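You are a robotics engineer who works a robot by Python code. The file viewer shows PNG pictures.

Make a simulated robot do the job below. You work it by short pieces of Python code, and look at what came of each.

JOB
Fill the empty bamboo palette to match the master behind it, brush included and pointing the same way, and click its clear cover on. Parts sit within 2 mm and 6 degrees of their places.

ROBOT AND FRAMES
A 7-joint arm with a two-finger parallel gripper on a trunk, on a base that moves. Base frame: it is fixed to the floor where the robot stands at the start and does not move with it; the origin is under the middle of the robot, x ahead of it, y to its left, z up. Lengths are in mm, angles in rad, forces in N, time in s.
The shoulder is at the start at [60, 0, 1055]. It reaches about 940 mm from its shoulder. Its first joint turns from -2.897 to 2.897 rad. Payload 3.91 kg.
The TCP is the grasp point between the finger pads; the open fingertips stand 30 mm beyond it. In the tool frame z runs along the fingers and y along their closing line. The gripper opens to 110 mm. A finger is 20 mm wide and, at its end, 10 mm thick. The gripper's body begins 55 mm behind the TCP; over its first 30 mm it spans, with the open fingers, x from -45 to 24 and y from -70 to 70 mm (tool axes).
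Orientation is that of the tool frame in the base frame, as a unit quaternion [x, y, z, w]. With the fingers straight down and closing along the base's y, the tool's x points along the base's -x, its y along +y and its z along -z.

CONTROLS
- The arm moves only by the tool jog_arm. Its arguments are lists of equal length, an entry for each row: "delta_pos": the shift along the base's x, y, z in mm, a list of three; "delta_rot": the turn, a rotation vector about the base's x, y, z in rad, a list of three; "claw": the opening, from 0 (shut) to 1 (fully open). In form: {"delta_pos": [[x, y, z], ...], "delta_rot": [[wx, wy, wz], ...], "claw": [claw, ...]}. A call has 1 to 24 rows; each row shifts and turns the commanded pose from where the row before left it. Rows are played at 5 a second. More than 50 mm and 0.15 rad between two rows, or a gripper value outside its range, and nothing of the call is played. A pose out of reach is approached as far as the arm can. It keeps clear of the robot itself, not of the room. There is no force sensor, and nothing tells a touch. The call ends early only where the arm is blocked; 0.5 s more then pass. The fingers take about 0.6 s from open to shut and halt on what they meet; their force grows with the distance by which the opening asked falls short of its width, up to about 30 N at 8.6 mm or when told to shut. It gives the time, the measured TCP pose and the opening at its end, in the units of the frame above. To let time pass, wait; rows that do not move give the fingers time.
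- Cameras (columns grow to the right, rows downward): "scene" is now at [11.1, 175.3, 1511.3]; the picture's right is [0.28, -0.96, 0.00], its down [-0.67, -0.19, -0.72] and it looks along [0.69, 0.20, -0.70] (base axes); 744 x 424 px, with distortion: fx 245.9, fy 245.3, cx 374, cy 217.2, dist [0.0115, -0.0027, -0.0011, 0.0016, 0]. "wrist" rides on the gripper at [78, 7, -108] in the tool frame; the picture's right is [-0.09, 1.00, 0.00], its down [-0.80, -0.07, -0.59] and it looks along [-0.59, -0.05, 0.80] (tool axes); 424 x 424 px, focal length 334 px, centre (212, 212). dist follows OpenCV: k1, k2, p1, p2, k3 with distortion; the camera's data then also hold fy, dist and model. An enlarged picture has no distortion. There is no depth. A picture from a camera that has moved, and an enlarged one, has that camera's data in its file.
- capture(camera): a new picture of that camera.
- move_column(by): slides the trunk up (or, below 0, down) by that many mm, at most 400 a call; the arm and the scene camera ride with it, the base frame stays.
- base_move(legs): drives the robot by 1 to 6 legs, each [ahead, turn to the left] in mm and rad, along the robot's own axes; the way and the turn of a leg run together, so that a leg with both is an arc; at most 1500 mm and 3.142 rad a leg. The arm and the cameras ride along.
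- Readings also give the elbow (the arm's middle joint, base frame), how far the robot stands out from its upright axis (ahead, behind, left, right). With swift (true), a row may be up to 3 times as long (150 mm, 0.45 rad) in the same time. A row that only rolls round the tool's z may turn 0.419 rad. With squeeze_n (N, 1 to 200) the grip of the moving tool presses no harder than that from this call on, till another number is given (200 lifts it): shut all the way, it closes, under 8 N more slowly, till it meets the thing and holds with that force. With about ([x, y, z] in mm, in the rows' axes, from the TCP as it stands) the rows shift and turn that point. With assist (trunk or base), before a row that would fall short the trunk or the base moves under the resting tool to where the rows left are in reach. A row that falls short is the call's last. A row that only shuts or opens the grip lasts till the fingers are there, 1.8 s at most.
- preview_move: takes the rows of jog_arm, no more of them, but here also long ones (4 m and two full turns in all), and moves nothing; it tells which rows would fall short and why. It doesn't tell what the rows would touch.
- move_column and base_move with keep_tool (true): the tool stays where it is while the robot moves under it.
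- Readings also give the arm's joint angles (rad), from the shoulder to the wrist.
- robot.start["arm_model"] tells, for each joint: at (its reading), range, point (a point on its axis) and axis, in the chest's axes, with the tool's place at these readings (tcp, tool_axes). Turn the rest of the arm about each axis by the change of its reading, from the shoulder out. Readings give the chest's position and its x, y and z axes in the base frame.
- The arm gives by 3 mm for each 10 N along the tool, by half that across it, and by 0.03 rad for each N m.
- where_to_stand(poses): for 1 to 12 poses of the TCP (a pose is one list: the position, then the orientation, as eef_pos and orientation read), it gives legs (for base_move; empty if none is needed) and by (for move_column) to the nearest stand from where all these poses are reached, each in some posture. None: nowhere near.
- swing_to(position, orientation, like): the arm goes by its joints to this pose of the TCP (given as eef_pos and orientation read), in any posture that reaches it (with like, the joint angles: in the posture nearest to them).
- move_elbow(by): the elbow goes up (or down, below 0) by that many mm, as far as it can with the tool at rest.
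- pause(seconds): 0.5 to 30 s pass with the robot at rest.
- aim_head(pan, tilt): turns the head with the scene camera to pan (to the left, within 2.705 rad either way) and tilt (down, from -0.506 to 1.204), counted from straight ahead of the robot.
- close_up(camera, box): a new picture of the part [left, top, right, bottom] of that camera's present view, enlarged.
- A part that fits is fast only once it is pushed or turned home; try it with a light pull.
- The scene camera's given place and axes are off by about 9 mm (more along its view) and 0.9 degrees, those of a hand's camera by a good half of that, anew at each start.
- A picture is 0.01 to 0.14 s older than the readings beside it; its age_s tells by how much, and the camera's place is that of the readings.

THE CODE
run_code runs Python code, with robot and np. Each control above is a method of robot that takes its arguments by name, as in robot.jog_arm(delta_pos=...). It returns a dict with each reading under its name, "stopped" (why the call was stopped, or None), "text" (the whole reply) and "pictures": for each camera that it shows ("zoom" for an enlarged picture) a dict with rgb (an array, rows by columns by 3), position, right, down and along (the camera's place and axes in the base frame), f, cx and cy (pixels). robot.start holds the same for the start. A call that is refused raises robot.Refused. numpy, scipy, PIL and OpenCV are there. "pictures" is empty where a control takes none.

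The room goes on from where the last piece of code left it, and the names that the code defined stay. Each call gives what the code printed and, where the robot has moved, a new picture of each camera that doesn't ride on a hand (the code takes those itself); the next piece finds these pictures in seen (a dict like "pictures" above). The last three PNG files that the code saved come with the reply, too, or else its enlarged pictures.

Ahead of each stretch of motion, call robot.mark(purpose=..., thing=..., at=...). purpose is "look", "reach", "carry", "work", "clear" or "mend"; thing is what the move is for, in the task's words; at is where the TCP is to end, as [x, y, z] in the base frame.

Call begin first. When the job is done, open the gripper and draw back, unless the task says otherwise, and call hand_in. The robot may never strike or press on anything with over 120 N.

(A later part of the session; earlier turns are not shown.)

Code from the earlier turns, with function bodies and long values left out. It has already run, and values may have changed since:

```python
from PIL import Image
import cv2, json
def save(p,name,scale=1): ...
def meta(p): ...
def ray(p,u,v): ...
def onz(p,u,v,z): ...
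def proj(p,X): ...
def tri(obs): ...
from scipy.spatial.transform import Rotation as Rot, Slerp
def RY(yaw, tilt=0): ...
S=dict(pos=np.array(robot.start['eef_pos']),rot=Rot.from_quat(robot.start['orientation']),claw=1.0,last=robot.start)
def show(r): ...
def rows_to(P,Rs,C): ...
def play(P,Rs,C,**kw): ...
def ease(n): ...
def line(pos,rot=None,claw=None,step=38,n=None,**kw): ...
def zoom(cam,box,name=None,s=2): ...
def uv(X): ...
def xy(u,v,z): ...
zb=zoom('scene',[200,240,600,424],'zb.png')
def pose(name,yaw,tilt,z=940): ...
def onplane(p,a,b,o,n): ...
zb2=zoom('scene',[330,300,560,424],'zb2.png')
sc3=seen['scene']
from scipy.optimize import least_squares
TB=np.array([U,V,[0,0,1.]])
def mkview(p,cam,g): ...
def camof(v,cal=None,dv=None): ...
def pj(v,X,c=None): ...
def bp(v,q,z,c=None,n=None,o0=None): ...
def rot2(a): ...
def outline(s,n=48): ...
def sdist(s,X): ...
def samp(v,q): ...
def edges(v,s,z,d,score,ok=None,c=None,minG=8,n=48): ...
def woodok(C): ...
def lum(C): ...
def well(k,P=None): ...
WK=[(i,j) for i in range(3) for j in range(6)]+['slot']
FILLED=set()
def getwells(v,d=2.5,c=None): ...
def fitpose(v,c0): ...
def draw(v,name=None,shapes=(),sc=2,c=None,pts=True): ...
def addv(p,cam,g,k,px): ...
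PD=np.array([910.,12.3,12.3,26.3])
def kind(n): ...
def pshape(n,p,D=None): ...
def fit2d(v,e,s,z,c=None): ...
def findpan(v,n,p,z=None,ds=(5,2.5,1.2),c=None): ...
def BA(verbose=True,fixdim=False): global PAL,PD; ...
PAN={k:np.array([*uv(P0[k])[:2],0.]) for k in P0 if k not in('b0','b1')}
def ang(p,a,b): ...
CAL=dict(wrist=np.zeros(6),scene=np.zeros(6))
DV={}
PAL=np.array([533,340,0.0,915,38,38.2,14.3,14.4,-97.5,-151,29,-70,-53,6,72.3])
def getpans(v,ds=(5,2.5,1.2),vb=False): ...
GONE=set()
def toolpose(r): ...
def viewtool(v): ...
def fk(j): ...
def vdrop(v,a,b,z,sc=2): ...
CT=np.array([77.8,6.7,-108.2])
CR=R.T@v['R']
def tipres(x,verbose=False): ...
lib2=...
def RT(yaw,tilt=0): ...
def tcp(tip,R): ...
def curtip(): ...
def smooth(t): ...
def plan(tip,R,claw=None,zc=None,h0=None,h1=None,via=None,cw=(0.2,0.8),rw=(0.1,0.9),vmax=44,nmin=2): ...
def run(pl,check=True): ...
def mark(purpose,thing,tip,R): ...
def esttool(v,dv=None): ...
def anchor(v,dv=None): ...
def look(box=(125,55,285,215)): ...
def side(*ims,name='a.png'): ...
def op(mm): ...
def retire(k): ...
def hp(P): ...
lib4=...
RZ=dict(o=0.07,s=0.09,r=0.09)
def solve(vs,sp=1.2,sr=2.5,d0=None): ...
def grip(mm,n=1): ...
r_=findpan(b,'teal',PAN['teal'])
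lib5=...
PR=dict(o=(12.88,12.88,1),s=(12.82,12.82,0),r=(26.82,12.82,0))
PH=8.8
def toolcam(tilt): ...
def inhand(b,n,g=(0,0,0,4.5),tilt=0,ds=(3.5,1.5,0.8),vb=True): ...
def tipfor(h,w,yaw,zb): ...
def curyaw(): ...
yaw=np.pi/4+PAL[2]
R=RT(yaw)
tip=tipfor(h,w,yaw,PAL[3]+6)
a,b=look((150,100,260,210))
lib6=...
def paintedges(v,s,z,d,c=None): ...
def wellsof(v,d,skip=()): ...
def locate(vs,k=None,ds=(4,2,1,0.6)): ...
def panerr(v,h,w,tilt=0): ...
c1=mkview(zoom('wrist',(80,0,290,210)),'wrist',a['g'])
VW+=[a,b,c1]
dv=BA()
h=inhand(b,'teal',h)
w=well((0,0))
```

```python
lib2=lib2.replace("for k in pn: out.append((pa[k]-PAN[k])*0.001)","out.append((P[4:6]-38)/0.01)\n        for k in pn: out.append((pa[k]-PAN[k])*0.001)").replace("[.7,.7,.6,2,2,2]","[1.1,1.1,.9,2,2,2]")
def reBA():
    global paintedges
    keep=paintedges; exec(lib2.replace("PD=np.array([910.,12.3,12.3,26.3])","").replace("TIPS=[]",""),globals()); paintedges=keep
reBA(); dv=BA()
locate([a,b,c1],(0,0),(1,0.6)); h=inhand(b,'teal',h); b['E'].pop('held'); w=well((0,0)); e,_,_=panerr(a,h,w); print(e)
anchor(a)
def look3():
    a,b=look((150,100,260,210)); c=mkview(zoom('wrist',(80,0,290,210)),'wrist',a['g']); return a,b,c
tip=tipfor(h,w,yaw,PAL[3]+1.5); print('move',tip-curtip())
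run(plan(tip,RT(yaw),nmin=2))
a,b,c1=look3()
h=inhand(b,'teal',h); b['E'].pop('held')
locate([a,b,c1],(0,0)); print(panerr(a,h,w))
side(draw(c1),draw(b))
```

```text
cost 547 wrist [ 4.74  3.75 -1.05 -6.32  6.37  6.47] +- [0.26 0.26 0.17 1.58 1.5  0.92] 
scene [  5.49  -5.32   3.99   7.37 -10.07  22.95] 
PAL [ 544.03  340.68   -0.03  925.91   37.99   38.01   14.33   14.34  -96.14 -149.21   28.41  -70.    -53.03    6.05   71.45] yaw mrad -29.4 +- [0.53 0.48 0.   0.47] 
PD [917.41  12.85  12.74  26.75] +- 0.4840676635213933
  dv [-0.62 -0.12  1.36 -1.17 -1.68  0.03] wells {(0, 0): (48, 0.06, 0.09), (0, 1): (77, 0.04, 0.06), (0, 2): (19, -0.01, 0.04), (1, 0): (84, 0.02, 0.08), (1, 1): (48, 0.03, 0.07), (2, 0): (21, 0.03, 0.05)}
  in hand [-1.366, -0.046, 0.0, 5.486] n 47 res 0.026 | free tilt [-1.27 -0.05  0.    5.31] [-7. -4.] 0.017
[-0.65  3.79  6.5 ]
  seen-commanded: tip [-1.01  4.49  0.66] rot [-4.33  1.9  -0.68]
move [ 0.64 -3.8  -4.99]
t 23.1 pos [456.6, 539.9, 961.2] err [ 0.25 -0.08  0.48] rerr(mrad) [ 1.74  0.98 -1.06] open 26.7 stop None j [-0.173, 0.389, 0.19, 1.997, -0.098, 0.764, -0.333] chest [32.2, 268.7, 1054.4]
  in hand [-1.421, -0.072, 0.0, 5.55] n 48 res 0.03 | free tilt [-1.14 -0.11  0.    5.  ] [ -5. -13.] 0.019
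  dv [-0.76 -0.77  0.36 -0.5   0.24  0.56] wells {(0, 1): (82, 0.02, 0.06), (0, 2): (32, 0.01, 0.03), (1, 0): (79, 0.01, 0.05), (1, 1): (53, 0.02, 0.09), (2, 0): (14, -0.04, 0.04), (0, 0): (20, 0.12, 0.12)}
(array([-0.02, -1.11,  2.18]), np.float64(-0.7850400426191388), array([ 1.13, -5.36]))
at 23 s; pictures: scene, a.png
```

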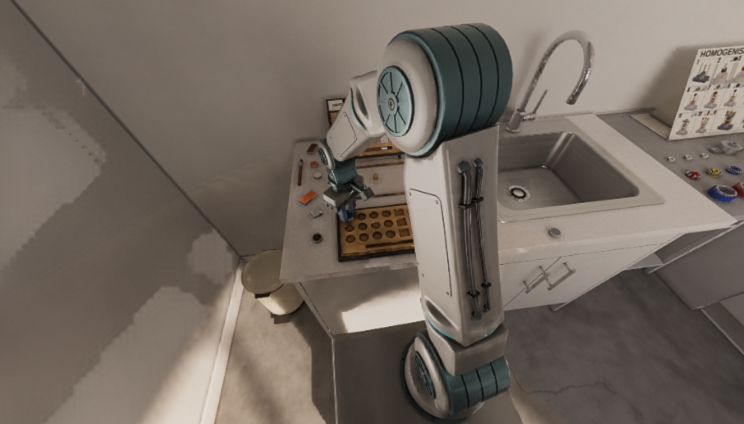

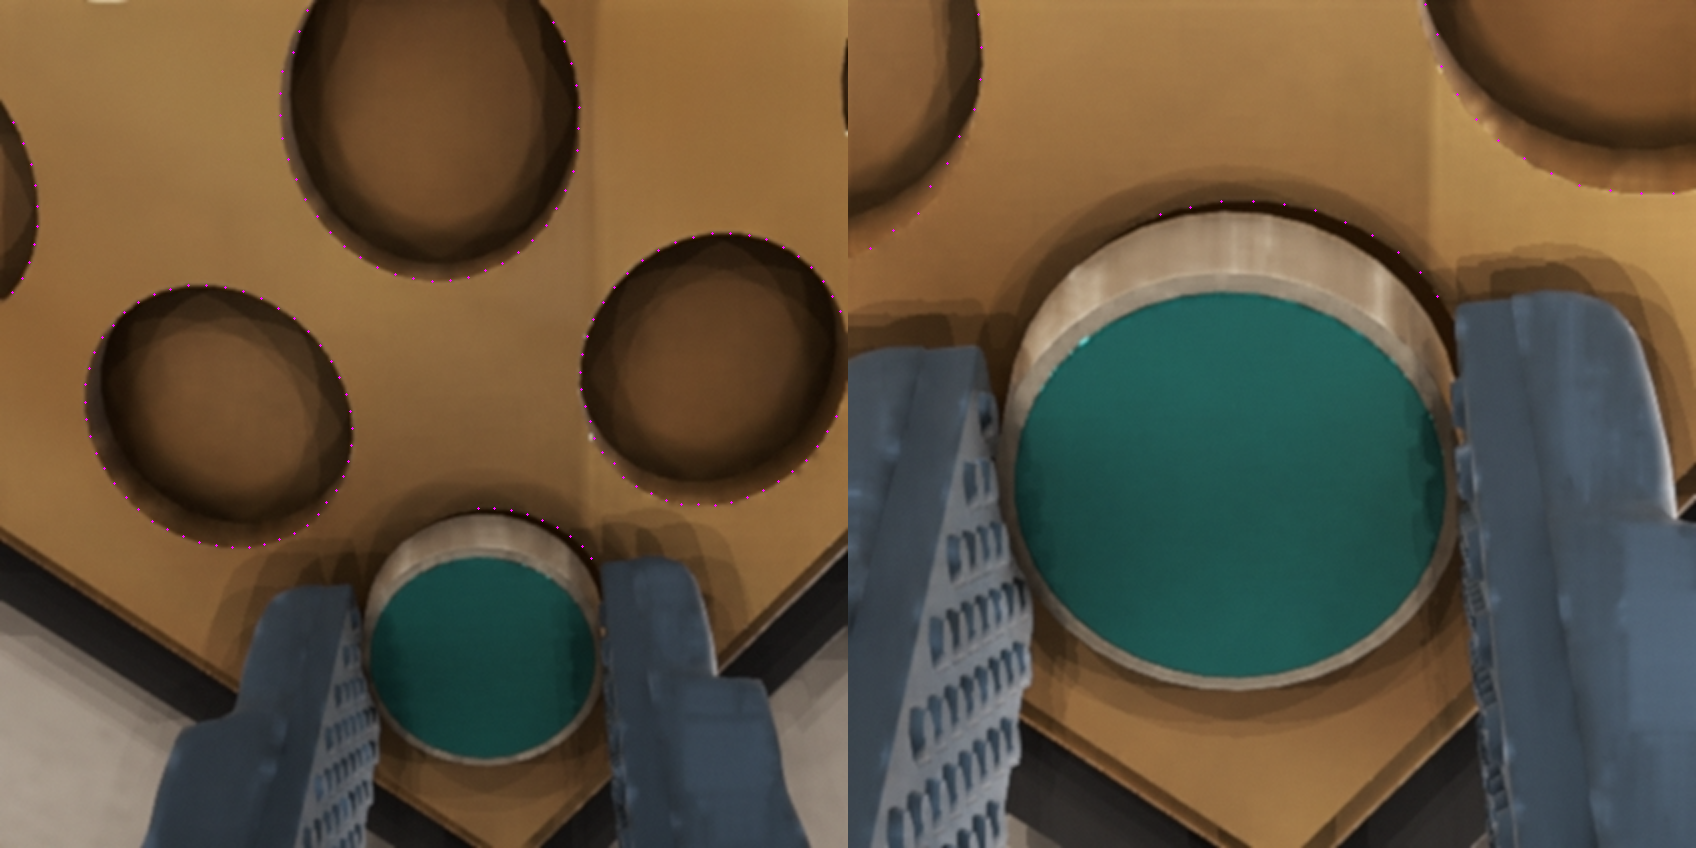

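```python
VW+=[a,b,c1]
def nudge(d,dyaw=0,n=1,claw=None):
    P=[S['pos']+TB.T@np.array(d,float)*(i+1)/n for i in range(n)]
    Rs=[Rot.from_rotvec([0,0,dyaw*(i+1)/n])*S['rot'] for i in range(n)]
    return play(P,Rs,[S['claw'] if claw is None else claw]*n)
e,_,_=panerr(a,h,w)
nudge([-e[0],-e[1],-1.0])
a,b,c1=look3()
h=inhand(b,'teal',h); b['E'].pop('held')
locate([a,b,c1],(0,0)); print(panerr(a,h,w))
side(draw(c1),draw(b))
```

```text
t 23.5 pos [457.3, 541.1, 960.8] err [1.23 0.05 1.08] rerr(mrad) [ 1.74  0.98 -1.06] open 26.7 stop None j [-0.175, 0.391, 0.188, 1.991, -0.098, 0.764, -0.332] chest [32.2, 268.7, 1054.4]
  in hand [-1.417, -0.073, 0.001, 5.541] n 48 res 0.029 | free tilt [-1.13 -0.11  0.    4.99] [ -5. -13.] 0.019
  dv [-0.36 -1.27  0.38 -1.22  0.47  0.21] wells {(0, 0): (39, 0.11, 0.11), (0, 1): (80, 0.01, 0.07), (0, 2): (28, 0.0, 0.04), (1, 0): (77, -0.0, 0.07), (1, 1): (50, 0.04, 0.08), (2, 0): (14, -0.04, 0.06)}
(array([ 0.75, -0.2 ,  1.28]), np.float64(-0.7852073779799835), array([ 0.33, -4.85]))
at 24 s; pictures: scene, a.png
```

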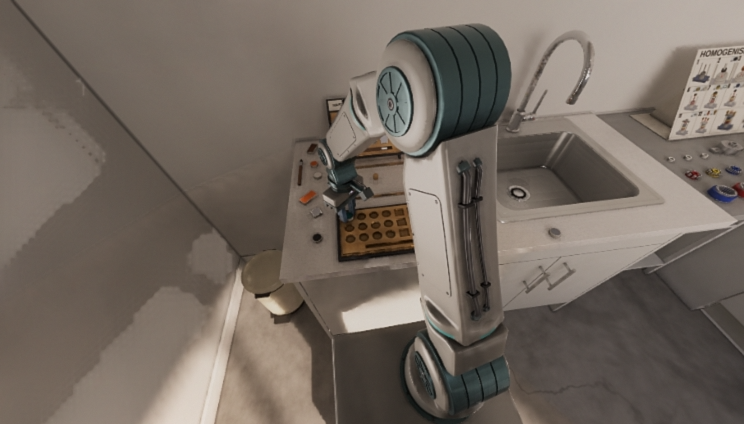

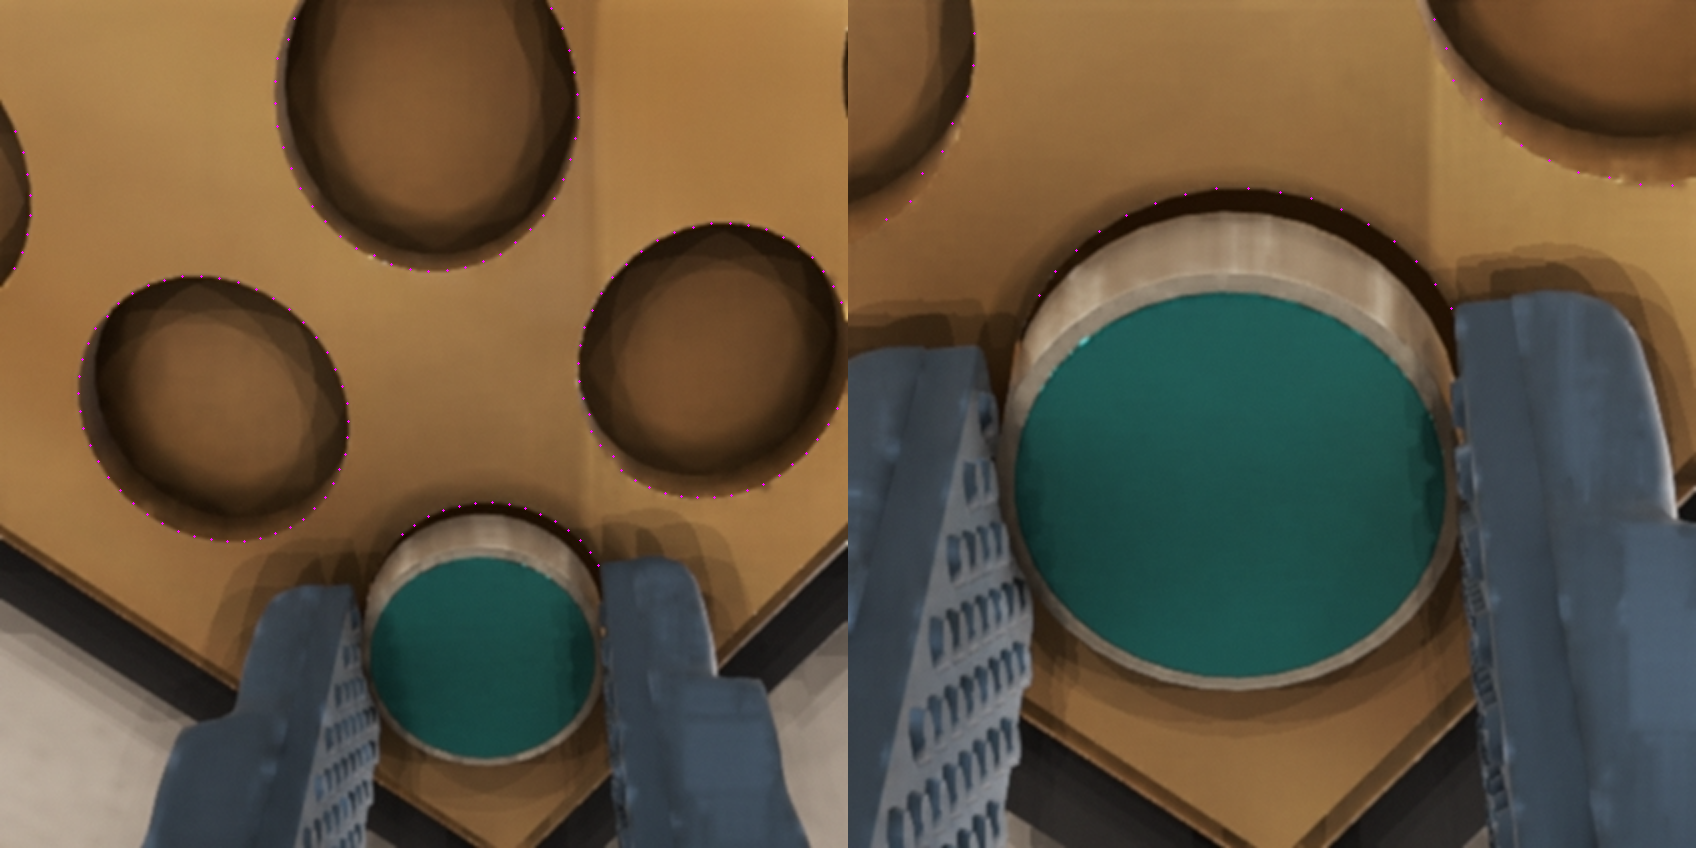

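```python
def meas(n,k,tilt=0,vb=True):
    global a,b,c1,h
    a,b,c1=look3()
    h=inhand(b,n,h,tilt,vb=vb); b['E'].pop('held')
    locate([a,b,c1],k); e=panerr(a,h,well(k),tilt); print('  ERR',e[0],'yaw',round(e[1]*1000,1),'lean',e[2]); return e
r=robot.pause(seconds=0.5); S['last']=r; print(r['eef_pos'],r['joint angles'])
e=meas('teal',(0,0))
```

```text
[457.2, 541.0, 960.8] [-0.175, 0.391, 0.188, 1.993, -0.098, 0.764, -0.332]
  in hand [-1.416, -0.067, 0.001, 5.527] n 47 res 0.031 | free tilt [-1.12 -0.1   0.    4.96] [ -4. -14.] 0.018
  dv [-0.31 -0.96  0.63 -1.03  0.53 -0.03] wells {(0, 0): (41, 0.1, 0.1), (0, 1): (81, 0.02, 0.07), (0, 2): (28, 0.02, 0.04), (1, 0): (78, 0.01, 0.07), (1, 1): (49, 0.04, 0.08), (2, 0): (14, -0.04, 0.04)}
  ERR [0.92 0.03 1.16] yaw -784.8 lean [ 0.18 -4.82]
at 24 s; pictures: scene, 097_zoom.png, 098_zoom.png
```

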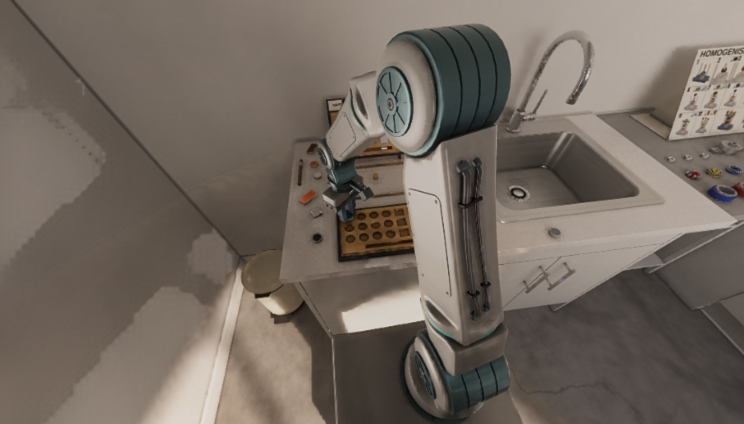

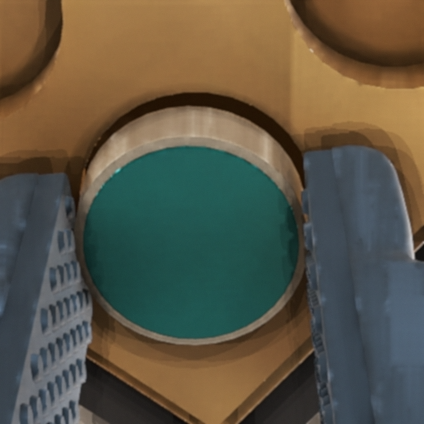

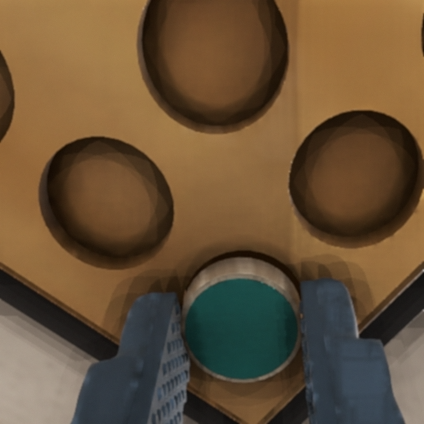

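```python
def nudge(d,dyaw=0,n=1,claw=None,hold=3):
    P=[S['pos']+TB.T@np.array(d,float)*(i+1)/n for i in range(n)]
    Rs=[Rot.from_rotvec([0,0,dyaw*(i+1)/n])*S['rot'] for i in range(n)]
    P+=[P[-1]]*hold; Rs+=[Rs[-1]]*hold
    return play(P,Rs,[S['claw'] if claw is None else claw]*len(P))
nudge([-e[0][0],-e[0][1],-0.6])
e=meas('teal',(0,0))
side(draw(c1),draw(b))
```

```text
t 24.9 pos [456.7, 540.5, 961.3] err [ 1.51 -0.27  2.18] rerr(mrad) [ 1.74  0.98 -1.06] open 26.7 stop None j [-0.173, 0.389, 0.188, 1.997, -0.098, 0.763, -0.332] chest [32.1, 268.6, 1054.4]
  in hand [-1.428, -0.072, 0.001, 5.552] n 47 res 0.027 | free tilt [-1.15 -0.11  0.    5.01] [ -5. -13.] 0.017
  dv [ 0.51 -1.32  1.09 -0.12 -0.5   3.36] wells {(0, 1): (82, 0.0, 0.06), (0, 2): (30, 0.01, 0.03), (1, 0): (80, 0.03, 0.06), (1, 1): (53, 0.04, 0.08), (2, 0): (14, -0.03, 0.03), (0, 0): (9, 0.17, 0.17)}
  ERR [-0.24 -0.76  0.99] yaw -784.1 lean [ 2.15 -5.04]
at 25 s; pictures: scene, a.png
```

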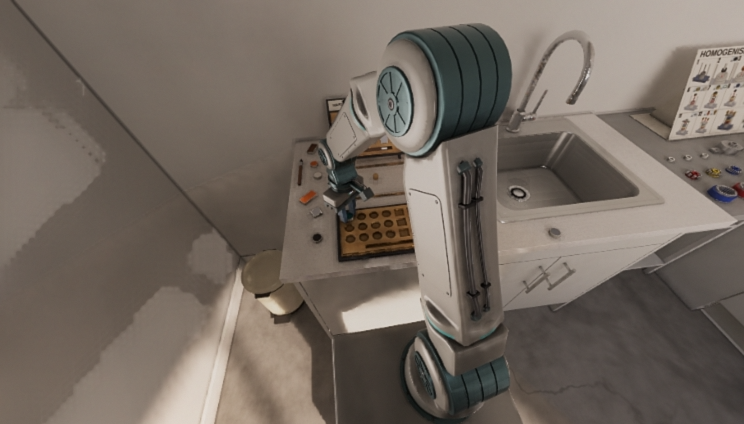

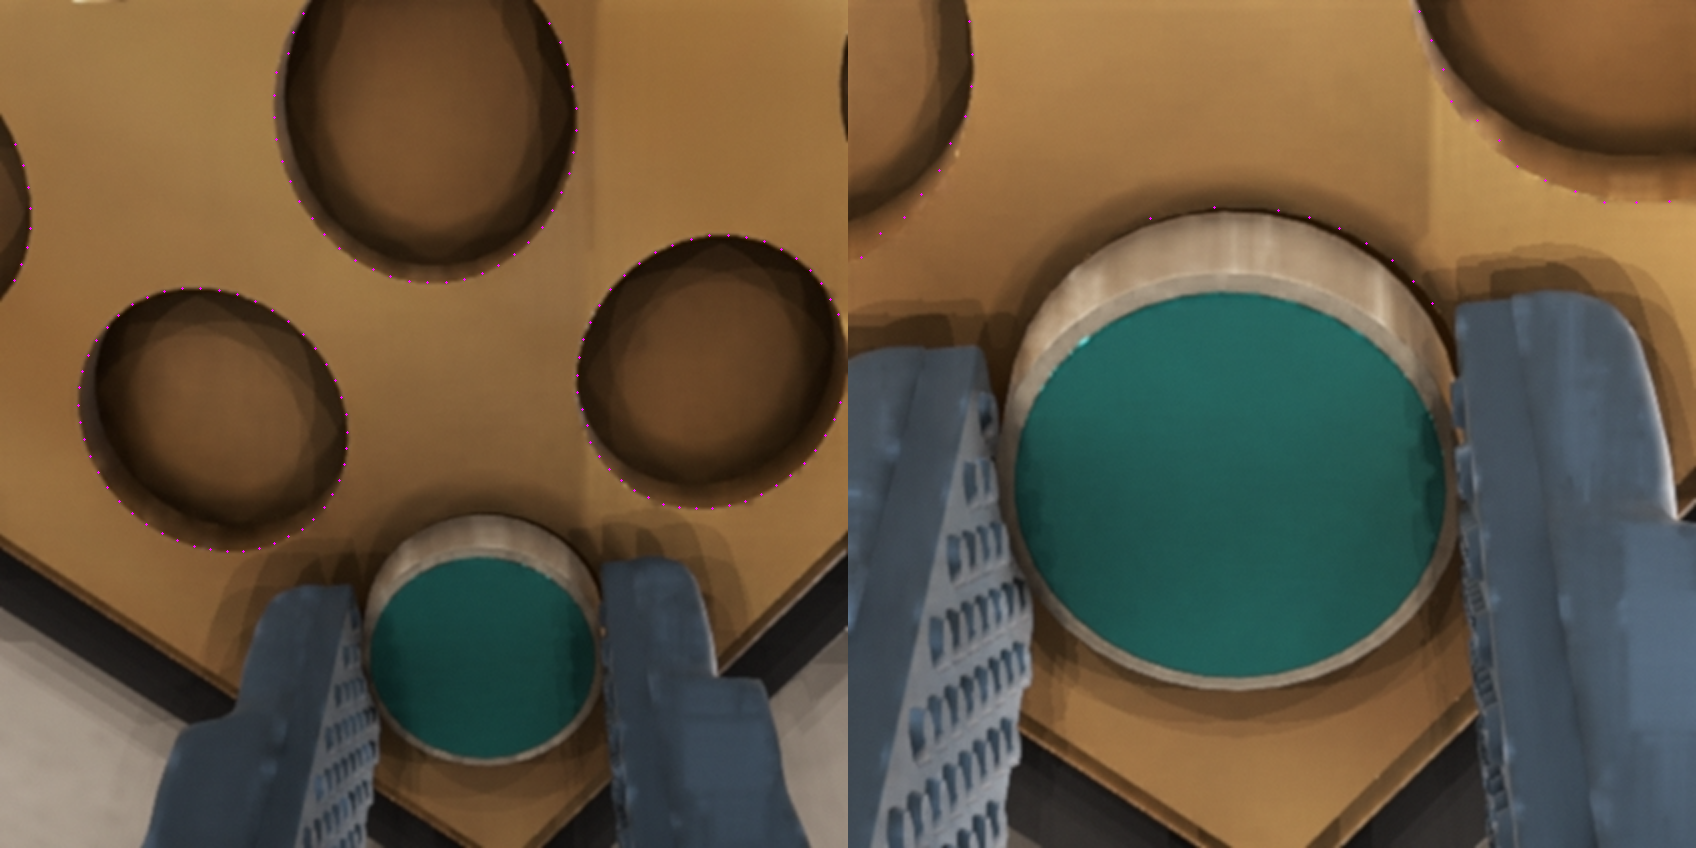

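```python
def steps(ds,claw=None,dyaws=None):
    P=[];Rs=[];p=S['pos'].copy();q=S['rot']
    for i,d in enumerate(ds):
        p=p+TB.T@np.array(d,float); P.append(p)
        if dyaws is not None: q=Rot.from_rotvec([0,0,dyaws[i]])*q
        Rs.append(q)
    return play(P,Rs,[S['claw']]*len(P) if claw is None else claw)
steps([[0.2,0.55,-0.3],[0,0,-1.5],[0,0,-1.7],[0,0,0]])
e=meas('teal',(0,0))
side(draw(c1),draw(b))
```

```text
t 25.8 pos [455.4, 541.4, 958.1] err [0.16 0.04 2.48] rerr(mrad) [ 0.98 -1.74  0.68] open 26.7 stop None j [-0.18, 0.394, 0.187, 2.0, -0.103, 0.754, -0.325] chest [31.8, 268.4, 1054.5]
  in hand [-1.431, -0.062, 0.001, 5.562] n 47 res 0.033 | free tilt [-1.14 -0.1   0.    4.99] [ -6. -13.] 0.017
  dv [-0.18 -2.06  1.23 -0.32 -0.68  1.04] wells {(0, 1): (81, 0.03, 0.06), (0, 2): (22, -0.02, 0.04), (1, 0): (85, 0.01, 0.06), (1, 1): (52, 0.04, 0.08), (2, 0): (14, -0.06, 0.06), (0, 0): (12, 0.2, 0.2)}
  ERR [-0.66  0.36 -1.75] yaw -785.2 lean [-1.29 -2.92]
at 26 s; pictures: scene, a.png
```

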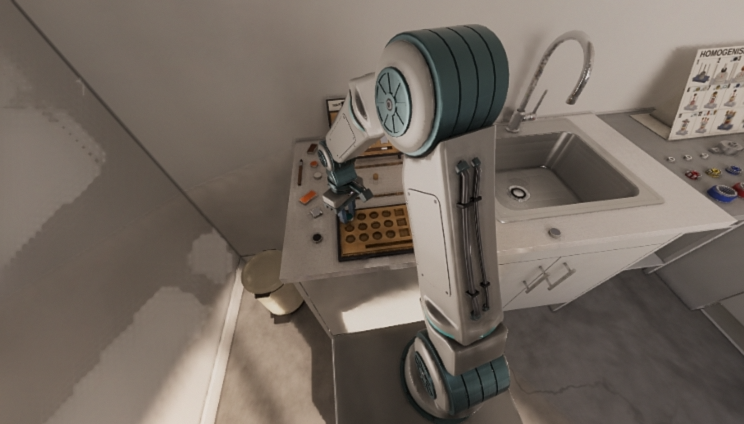

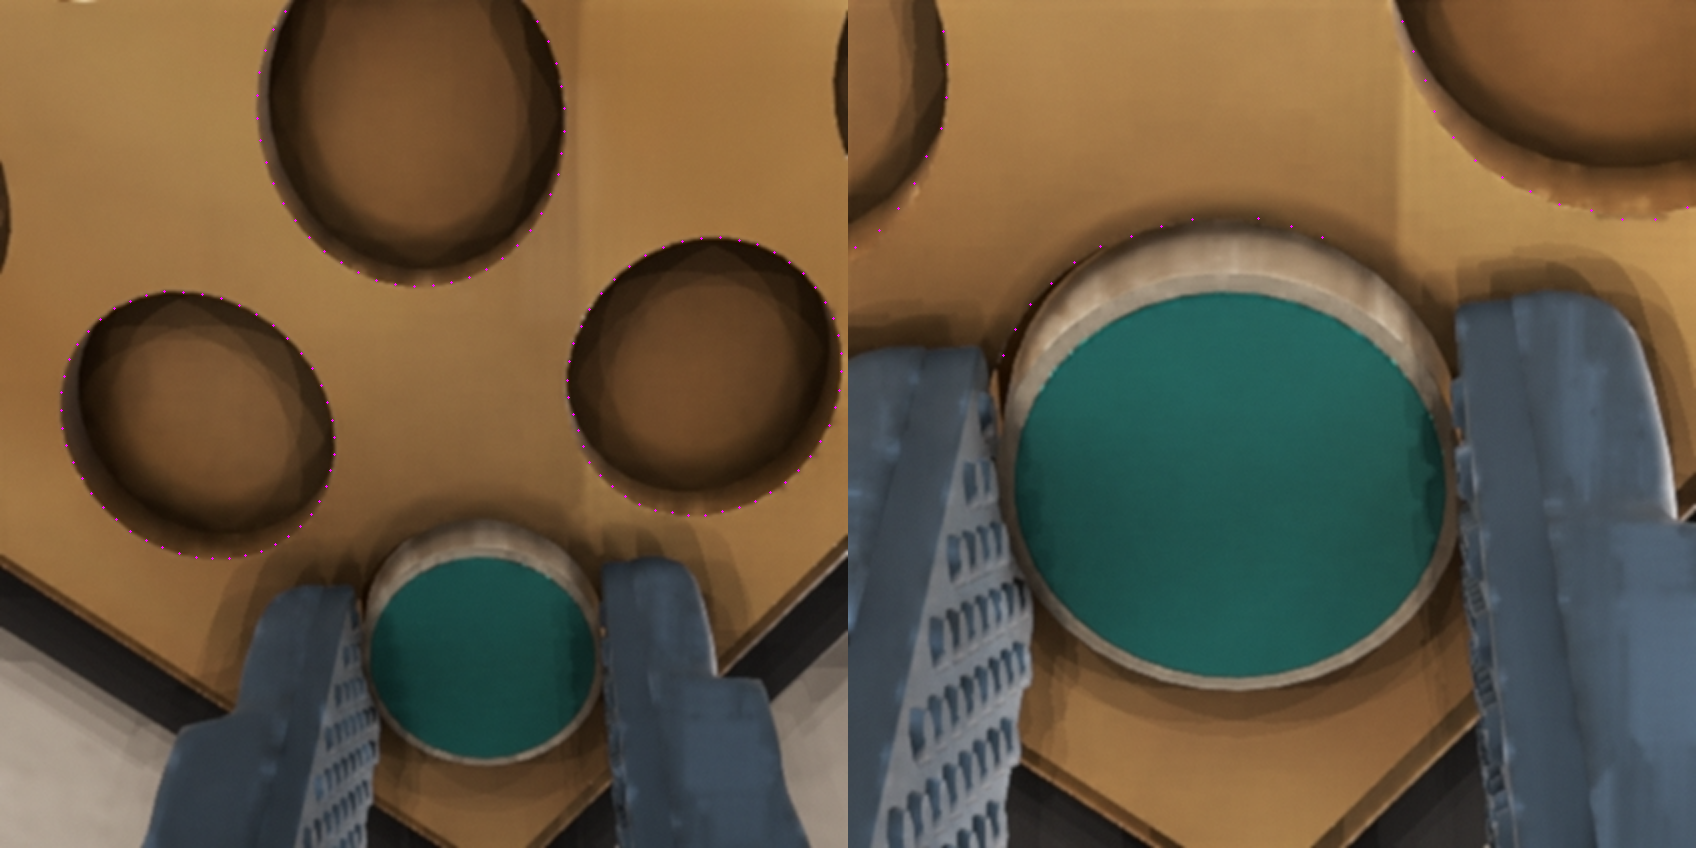

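```python
mark('clear','teal round pan',curtip(),S['rot'])
r=grip(36)
a,b,c1=look3(); FILLED.add((0,0))
locate([a,b,c1],(0,0))
def seated(v,n,k,z0=None,vb=True):
    w=well(k); pr=PR[kind(n)]; x=np.array([w[0],w[1],w[2]+(np.pi/2 if kind(n)=='r' else 0),PAL[3]+2 if z0 is None else z0]); c=camof(v)
    for d in (2.5,1.2,0.8):
        e=paintedges(v,(*x[:3],*pr),x[3],d,c)
        if len(e)<12: print(n,'few edges'); return None
        r=least_squares(lambda y:np.r_[sdist((*y[:3],*pr),bp(v,e,y[3],c)),(y[2]-x[2])*0.01,(y[3]-x[3])*0.01],x,loss='soft_l1',f_scale=0.05); x=r.x
    def f2(y):
        M=Rot.from_rotvec([y[4],y[5],0]).as_matrix(); o=np.array([y[0],y[1],y[3]])
        return np.r_[sdist((0,0,y[2],*pr),(bp(v,e,0,c,M[:,2],o)-o)@M),(y[2]-x[2])*0.01,y[4:]*0.3]
    r2=least_squares(f2,np.r_[x,0,0],loss='soft_l1',f_scale=0.05)
    out=np.r_[x[:2]-w[:2],x[3]-PAL[3]]
    if vb: print('  seated',n,out,'yaw',round(((x[2]-w[2]+np.pi/4)%(np.pi/2)-np.pi/4)*1000),'n',len(e),'res',np.median(abs(r.fun)).round(3),'tilt',(r2.x[4:]*1000).round(0))
    return out
seated(b,'teal',(0,0))
side(draw(c1),draw(b))
```

```text
t 26.6 pos [455.5, 541.6, 958.1] err [0.26 0.24 2.48] rerr(mrad) [-1.74 -0.98  0.68] open 34.5 stop stopped in row 1: the arm was blocked; the commanded pose is now the measured one j [-0.18, 0.394, 0.187, 1.998, -0.103, 0.757, -0.323] chest [32.1, 268.6, 1054.4]
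clock: 26.6
eef_pos: [455.5, 541.6, 958.1]
orientation: [-0.492, 0.871, -0.001, 0.0]
opening: 34.5
joint angles: [-0.18, 0.394, 0.187, 1.998, -0.103, 0.757, -0.323]
elbow: [247.5, 370.1, 1392.0]
joints allow a turn about the tool's z of: [4.363, -3.491]
trunk travel left (down, up): [-500.0, 110.0]
robot x, y, heading: [31.1, 267.4, 0.279]
stands out: [539.0, 258.0, 258.0, 258.0]
chest position: [32.1, 268.6, 1054.4]
chest axes: [[0.9623, 0.2721, 0.0], [-0.2721, 0.9623, -0.0001], [0.0, 0.0001, 1.0]]
head pan, tilt: [-0.15, 0.902]
stopped in row 1: the arm was blocked; the commanded pose is now the measured one
  dv [-0.26 -2.    1.36  0.14 -0.99  1.22] wells {(0, 1): (81, 0.01, 0.05), (0, 2): (22, -0.01, 0.03), (1, 0): (82, 0.0, 0.05), (1, 1): (52, 0.03, 0.07), (2, 0): (14, -0.05, 0.05)}
  seated teal [-0.54  0.34  2.92] yaw 0 n 48 res 0.022 tilt [  4. -10.]
at 27 s; pictures: scene, a.png
```

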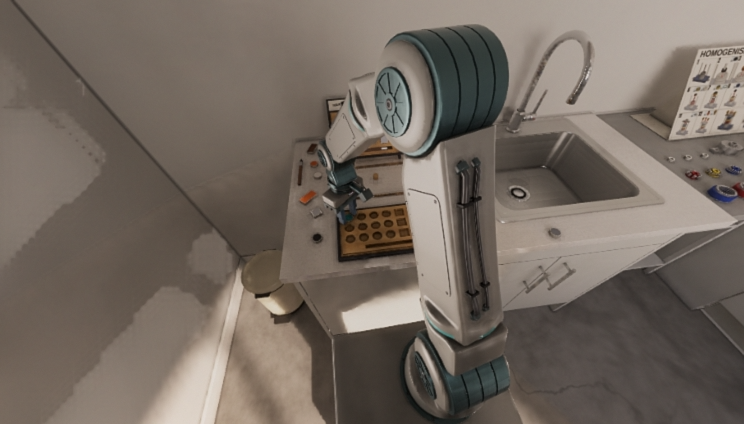

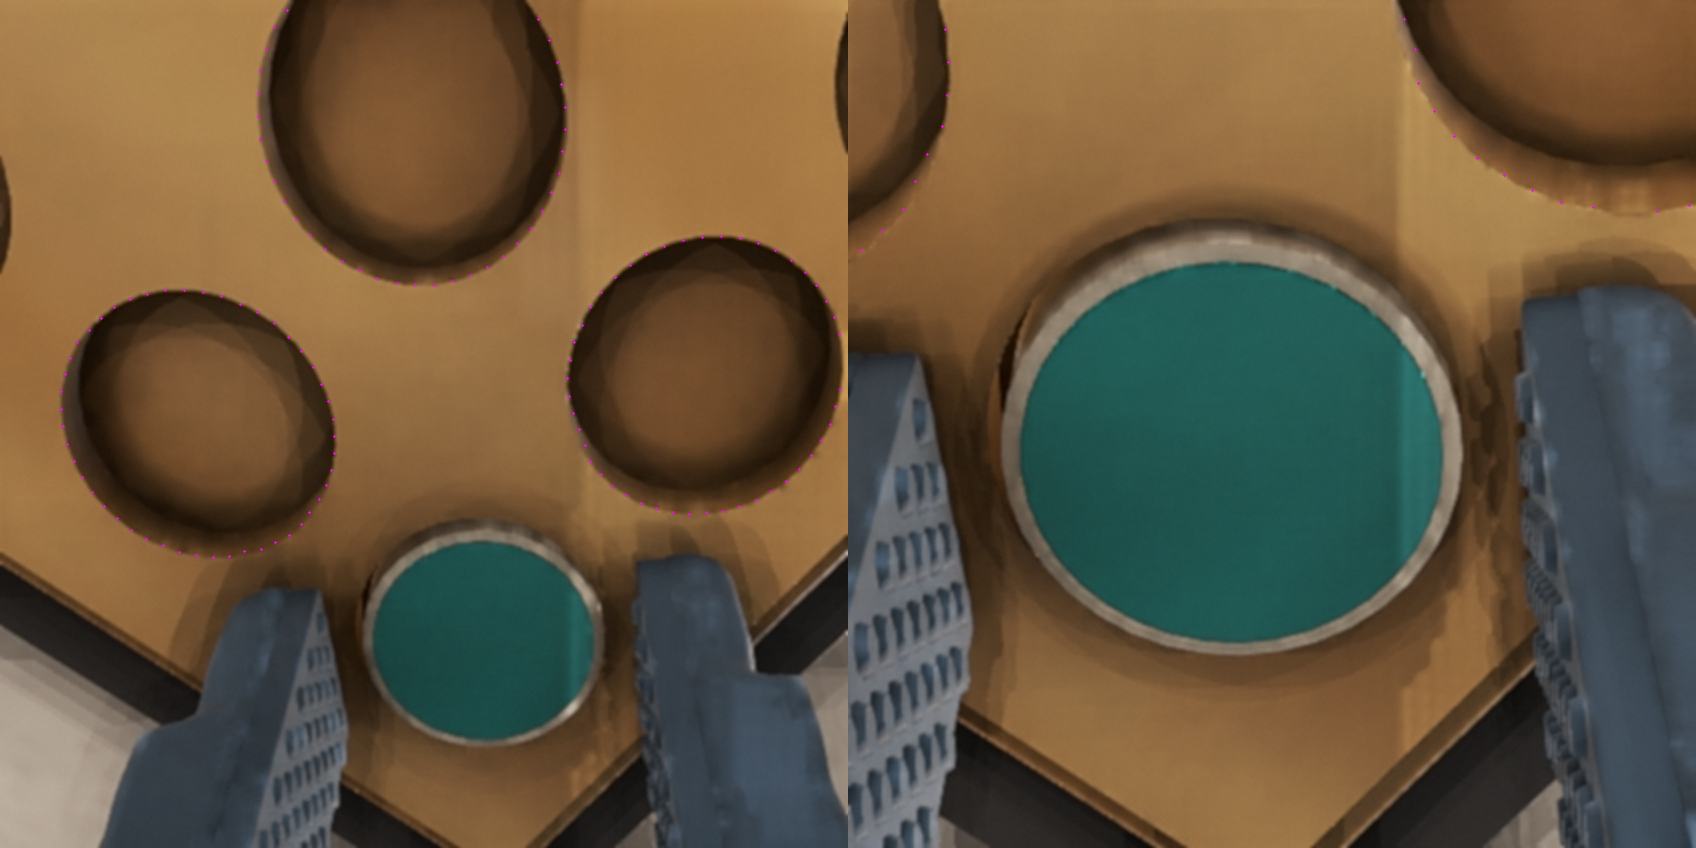

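```python
t,R=esttool(a); tp=t+R@[0,0,30]; print('tip est',tp,tp[2]-PAL[3])
sv=mkview(zoom('scene',[330,198,366,228]),'scene',3)
im=draw(sv)
for sx in(-9.5,9.5):
    for sy in (17.85,27.5,-17.85):
        q=pj(sv,t+R@[sx,sy,30]); cv2.circle(im,tuple(((q+.5)*2).astype(int).tolist()),3,(255,0,0),-1)
Image.fromarray(im).save('a.png')
f1=mkview(zoom('wrist',(125,120,195,190)),'wrist',a['g']); f2=mkview(zoom('wrist',(215,115,285,185)),'wrist',a['g'])
ims=[]
for v in (f1,f2):
    im=draw(v)
    for sx in(-9.5,9.5):
        for sy in (17.85,-17.85):
            q=pj(v,t+R@[sx,sy,30]); cv2.circle(im,tuple(((q+.5)*2).astype(int).tolist()),3,(255,0,0),-1)
    ims.append(im)
side(*ims,name='b.png')
```

```text
tip est [584.17 397.94 927.33] 1.425987695434742
at 27 s; pictures: a.png, b.png
```

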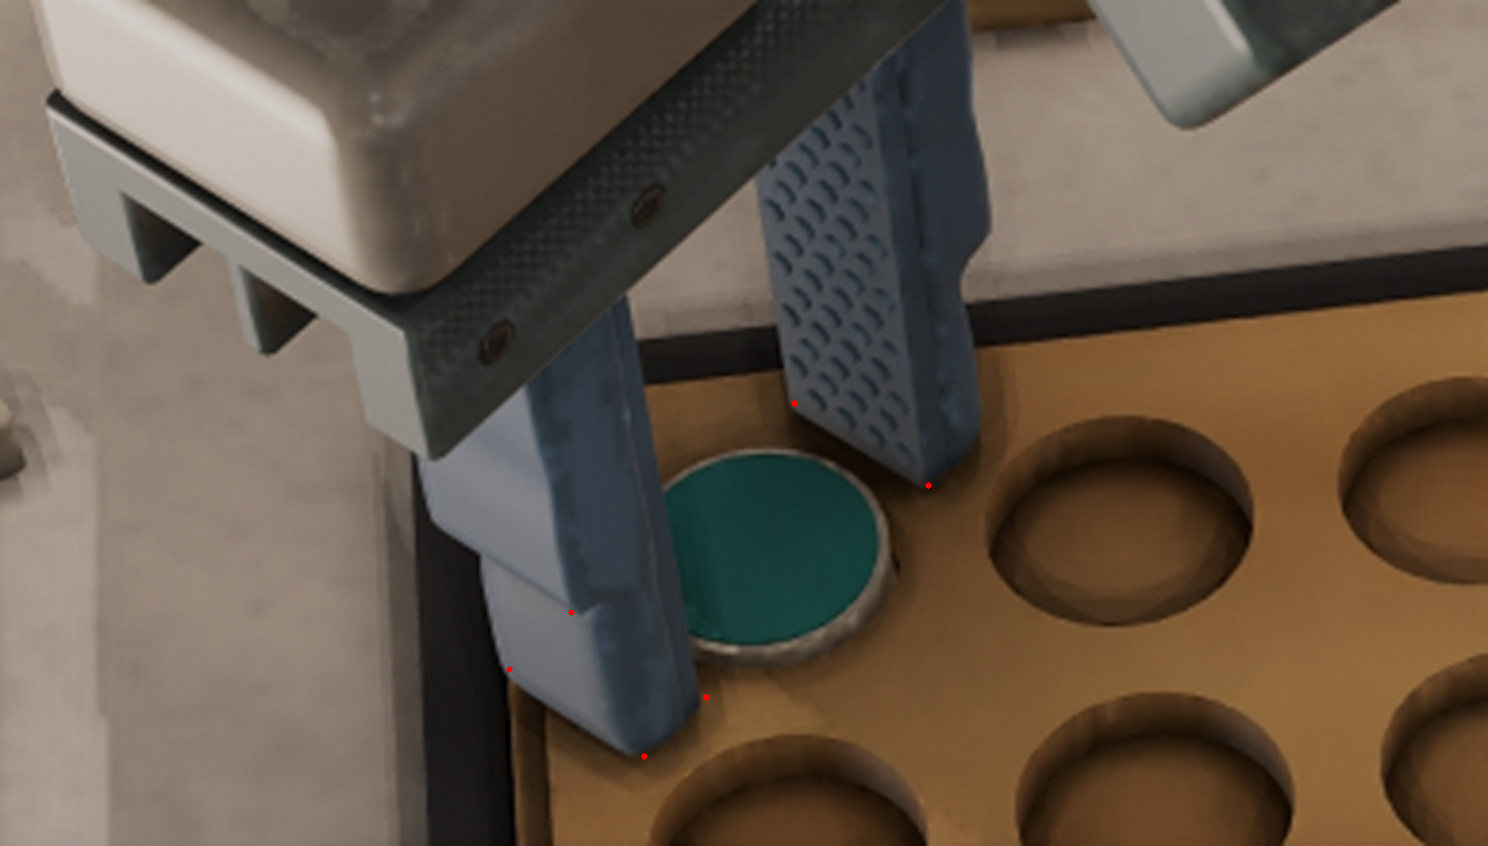

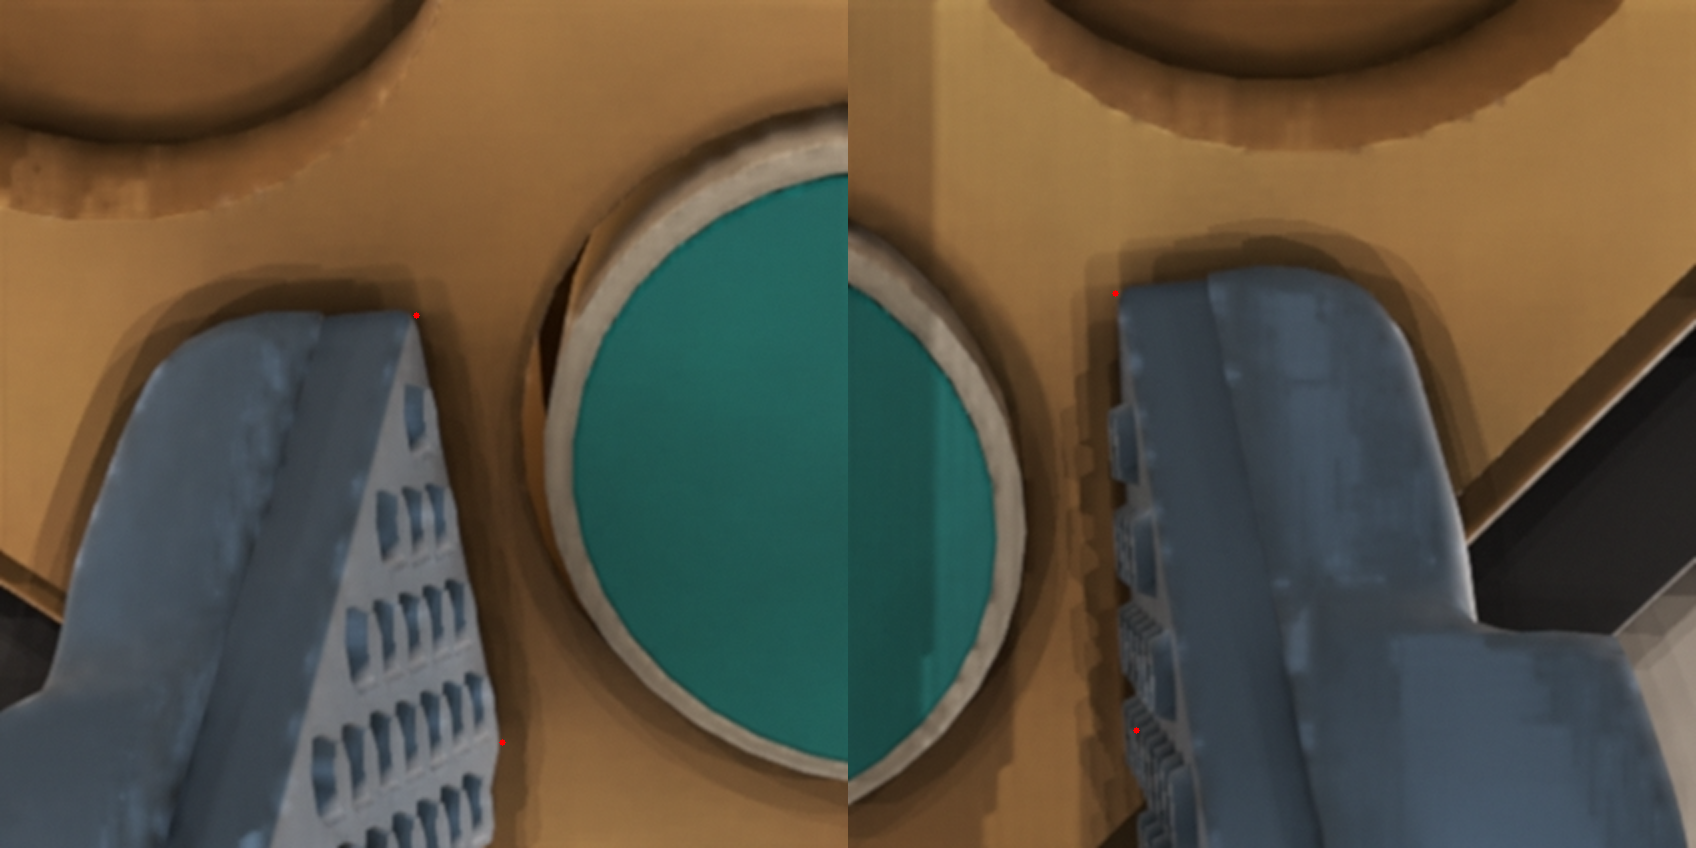

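```python
anchor(a); VW+=[a,b,c1]
vb2=mkview(zb2,'scene',2); vzb=mkview(zb,'scene',0)
from itertools import product
def tri2(obs):
    A=np.zeros((3,3));bb=np.zeros(3);L=[]
    for v,q in obs:
        o,_=camof(v); d=bp(v,np.array(q)/2-0.25,0)-o; d/=np.linalg.norm(d); M=np.eye(3)-np.outer(d,d);A+=M;bb+=M@o;L.append((o,d))
    X=np.linalg.solve(A,bb); return X,[round(np.linalg.norm(np.cross(X-o,d)),1) for o,d in L]
print('door corner L',tri2([(vb2,(266,446)),(vzb,(384,568))]),'door gap bottom',tri2([(vb2,(957,686)),(vzb,(742,576))]),'foot',tri2([(vb2,(266,500)),(vzb,(388,601))]))
print('handle top',tri2([(vb2,(1305,388)),(vzb,(721,346))]),'door top gap',tri2([(vb2,(1322,411)),(vzb,(771,367))]))
print('base corner by head pan',[bp(vb2,np.array([322,494])/2,z) for z in (250,350,450)],[bp(mkview(sc3,'scene',3),np.array([333,336]),z) for z in (250,350,450)])
def prev(tip,R):
    P=[tcp([*curtip()[:2],970],S['rot']),tcp([*tip[:2],970],R),tcp(tip,R)]
    return robot.preview_move(**rows_to(P,[S['rot'],R,R],[0.3]*3))['text']
for tp_,y in [((408,287,929),1.54),((408,287,929),-1.6),((388,88,914),0.45),((388,88,914),-1.12),((440,285,929),0.75),((440,245,929),1.54),((440,190,929),0)]:
    print(tp_,y,prev(tp_,RT(y))[:300])
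```

```text
seen-commanded: tip [ 0.23 -1.21  1.71] rot [ 1.09  0.55 -0.37]
door corner L (array([490.16, 577.22,  57.67]), [np.float64(1.5), np.float64(1.5)]) door gap bottom (array([450.79,  71.5 , 149.77]), [np.float64(0.1), np.float64(0.1)]) foot (array([457.44, 569.65,  31.96]), [np.float64(0.8), np.float64(0.8)])
handle top (array([415.47, 121.06, 838.35]), [np.float64(0.9), np.float64(0.9)]) door top gap (array([448.85,  72.09, 739.17]), [np.float64(0.8), np.float64(0.8)])
base corner by head pan [array([422.19, 511.3 , 250.  ]), array([398.44, 504.21, 350.  ]), array([374.69, 497.13, 450.  ])] [array([433.22, 552.79, 250.  ]), array([407.79, 539.06, 350.  ]), array([382.36, 525.32, 450.  ])]
(408, 287, 929) 1.54 would fall short: row 3 (row 3: joint 4 at its end (1 is at the shoulder); short by 25.0 mm and 0.0 rad; the last pose is in reach with the trunk moved by -50.0 mm; with assist the robot looks for a place from which the rows are in reach)
(408, 287, 929) -1.6 would fall short: row 3 (row 3: joint 4 at its end (1 is at the shoulder); short by 21.0 mm and 0.0 rad; the last pose is in reach with the trunk moved by -50.0 mm; with assist the robot looks for a place from which the rows are in reach)
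(388, 88, 914) 0.45 every row is in reach
(388, 88, 914) -1.12 every row is in reach
(440, 285, 929) 0.75 every row is in reach
(440, 245, 929) 1.54 every row is in reach
(440, 190, 929) 0 every row is in reach
at 27 s; pictures: scene
```

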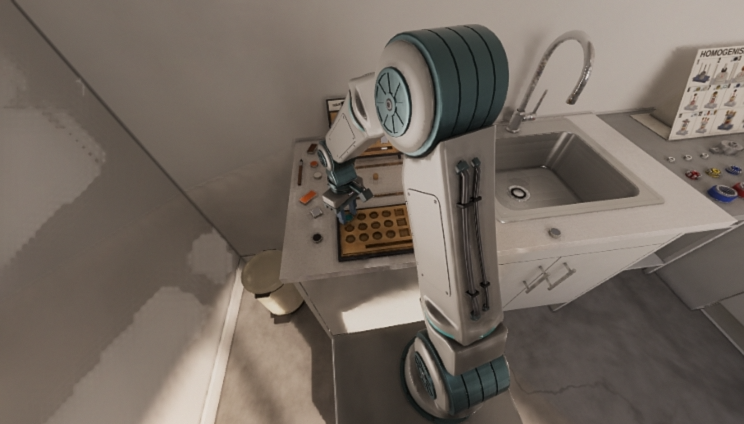

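```python
lib7=r'''
TARGET=dict(teal=(0,0),white=(0,1),purple=(0,2),orange=(0,3),gold_s=(0,4),orange_r=(0,5),brown=(1,0),pink=(1,1),yellow=(1,2),blue=(1,3),purple_s=(1,4),brown_r=(1,5),red=(2,0),green=(2,1),black=(2,2),grey=(2,3),silver_s=(2,4),pink_r=(2,5))
def label(n): return n.replace('_s',' square').replace('_r',' oblong')+(' round' if kind(n)=='o' else '')+' pan'
def outer(n,p): k=kind(n); return (p[0],p[1],p[2],28 if k=='r' else 14,14,k=='o')
def clearance(c,yaw,o,shapes):
    g=np.array([[x,s*y] for x in np.linspace(-10,10,9) for y in np.linspace(o/2,o/2+10.5,6) for s in(-1,1)])@rot2(yaw).T+np.array(c[:2])
    return min([(round(float(sdist(s,g).min()),1),n) for n,s in shapes]+[(99,'')])
def loose(n): return [(k,outer(k,PAN[k])) for k in PAN if k not in GONE and k!=n]
def placed(): return [(n,(*well(k)[:3],14,28 if k[1]==5 else 14,k[1]<4)) for n,k in TARGET.items() if k in FILLED]
ERRS=[]; HZ=3.6
def logerr(v,start):
    t,R=esttool(v); ERRS.append((start,curtip(),t+R@[0,0,30]-curtip(),TB@(Rot.from_matrix(TB.T@R)*S['rot'].inv()).as_rotvec()*1000))
def reach(n,yaw,tilt=0,zc=962,off=0,o=40,hz=HZ,**kw):
    global a,b
    R=RT(yaw,tilt); c=PAN[n][:2]-rot2(yaw)@[off,0]
    print(n,'finger clearance',clearance(c,yaw,o,loose(n)))
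    mark('reach',label(n),[*c,PD[0]-hz],R); st=curtip()
    run(plan([*c,PD[0]+9],R,op(o),zc=zc,cw=(0.25,0.8),rw=(0.12,0.88),**{'h0':955,'h1':950,**kw}))
    return check(n,st)
def check(n,st=None):
    global a,b
    a,b=look()
    r_=findpan(b,n,PAN[n],ds=(6,3,1.2,0.8))
    if r_ is None or len(r_[1])<20 or r_[2]>0.12 or abs(r_[3])>0.45 or np.linalg.norm(r_[0][:2]-PAN[n][:2])>5.5:
        side(draw(a,None,[(pshape(n,PAN[n]),PD[0])]),draw(b)); print('NOT AS MAPPED',r_ and (r_[0]-PAN[n],len(r_[1]),r_[2:])); return False
    print('  pan seen - map',r_[0]-PAN[n],'n',len(r_[1]),'res %.3f dr %.2f'%r_[2:])
    b['E'][n]=r_[1]; solve([b]); getpans(a,(2.5,1.2)); print('  dv',solve([a,b]))
    r_=findpan(b,n,PAN[n],ds=(1.5,0.8)); PAN[n]=r_[0]; b['E'][n]=r_[1]; VW.extend([a,b])
    if st is not None: logerr(a,st)
    anchor(a); return True
def take(n,yaw,tilt=0,off=0,hz=HZ,wd=28,pyaw=None):
    global a,b,h
    R=RT(yaw,tilt); c=PAN[n][:2]-rot2(yaw)@[off,0]
    P,Rs,C=plan([*c,PD[0]-hz],R,op(wd+8),nmin=2)
    run((P+[P[-1]],Rs+[Rs[-1]],C+[op(wd-5)]))
    a,b=look(BOX[0]); g=(off,0,0 if kind(n)=='o' else (PAN[n][2]-yaw if pyaw is None else pyaw),hz)
    h=inhand(b,n,g,tilt); b['E'].pop('held',None); GONE.add(n)
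    ok=h is not None and abs(S['last']['opening']-(wd-1.3))<1.2 and abs(h[3]-hz)<2.2
    if not ok: print('CHECK THE GRIP')
    return ok
BOX=[(150,100,260,210)]
def look3():
    a,b=look(BOX[0]); c=mkview(zoom('wrist',(80,0,290,210)),'wrist',a['g']); return a,b,c
def bring(n,yaw,tilt=0,zc=965,zb=4.5,**kw):
    k=TARGET[n]; w=well(k); R=RT(yaw,tilt); wd=56 if kind(n)=='r' and abs(np.sin(h[2]))>.7 else 28
    print(n,'finger clearance in the palette',clearance(tipfor(h,w,yaw,0),yaw,wd+6,placed()))
    mark('carry',label(n),tipfor(h,w,yaw,PAL[3]-2),R); st=curtip()
    run(plan(tipfor(h,w,yaw,PAL[3]+zb),R,zc=zc,rw=(0.1,0.88),**{'h0':952,'h1':958,**kw}))
    e=meas(n,k,tilt); logerr(a,st); VW.extend([a,b,c1]); return e
'''
exec(lib7)
yaw=np.pi/4+PAL[2]
if reach('purple',yaw):
    im0=draw(b)
    take('purple',yaw); side(im0,draw(b))
```

```text
purple finger clearance (15.4, 'brown')
t 29.6 pos [477.7, 157.4, 956.6] err [-0.27  2.4   0.19] rerr(mrad) [ 0.23 -4.46  0.34] open 39.9 stop None j [0.539, 0.312, -0.063, 2.126, 0.031, 0.702, -1.377] chest [32.4, 268.4, 1054.5]
  pan seen - map [0.24 1.03 0.  ] n 48 res 0.015 dr 0.12
  dv [-0.99 -0.81  0.35 -0.28  1.12  3.47]
  seen-commanded: tip [0.01 0.95 0.8 ] rot [1.89 1.75 0.3 ]
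t 30.8 pos [479.6, 157.1, 943.3] err [ 1.6   2.08 -0.51] rerr(mrad) [ 0.23 -4.46  0.34] open 26.8 stop None j [0.545, 0.342, -0.061, 2.135, 0.035, 0.663, -1.382] chest [32.2, 268.5, 1054.4]
  in hand [-0.053, -0.078, 0.0, 5.576] n 44 res 0.014 | free tilt [ 0.   -0.09  0.    5.47] [-2. -2.] 0.015
at 31 s; pictures: scene, a.png
```

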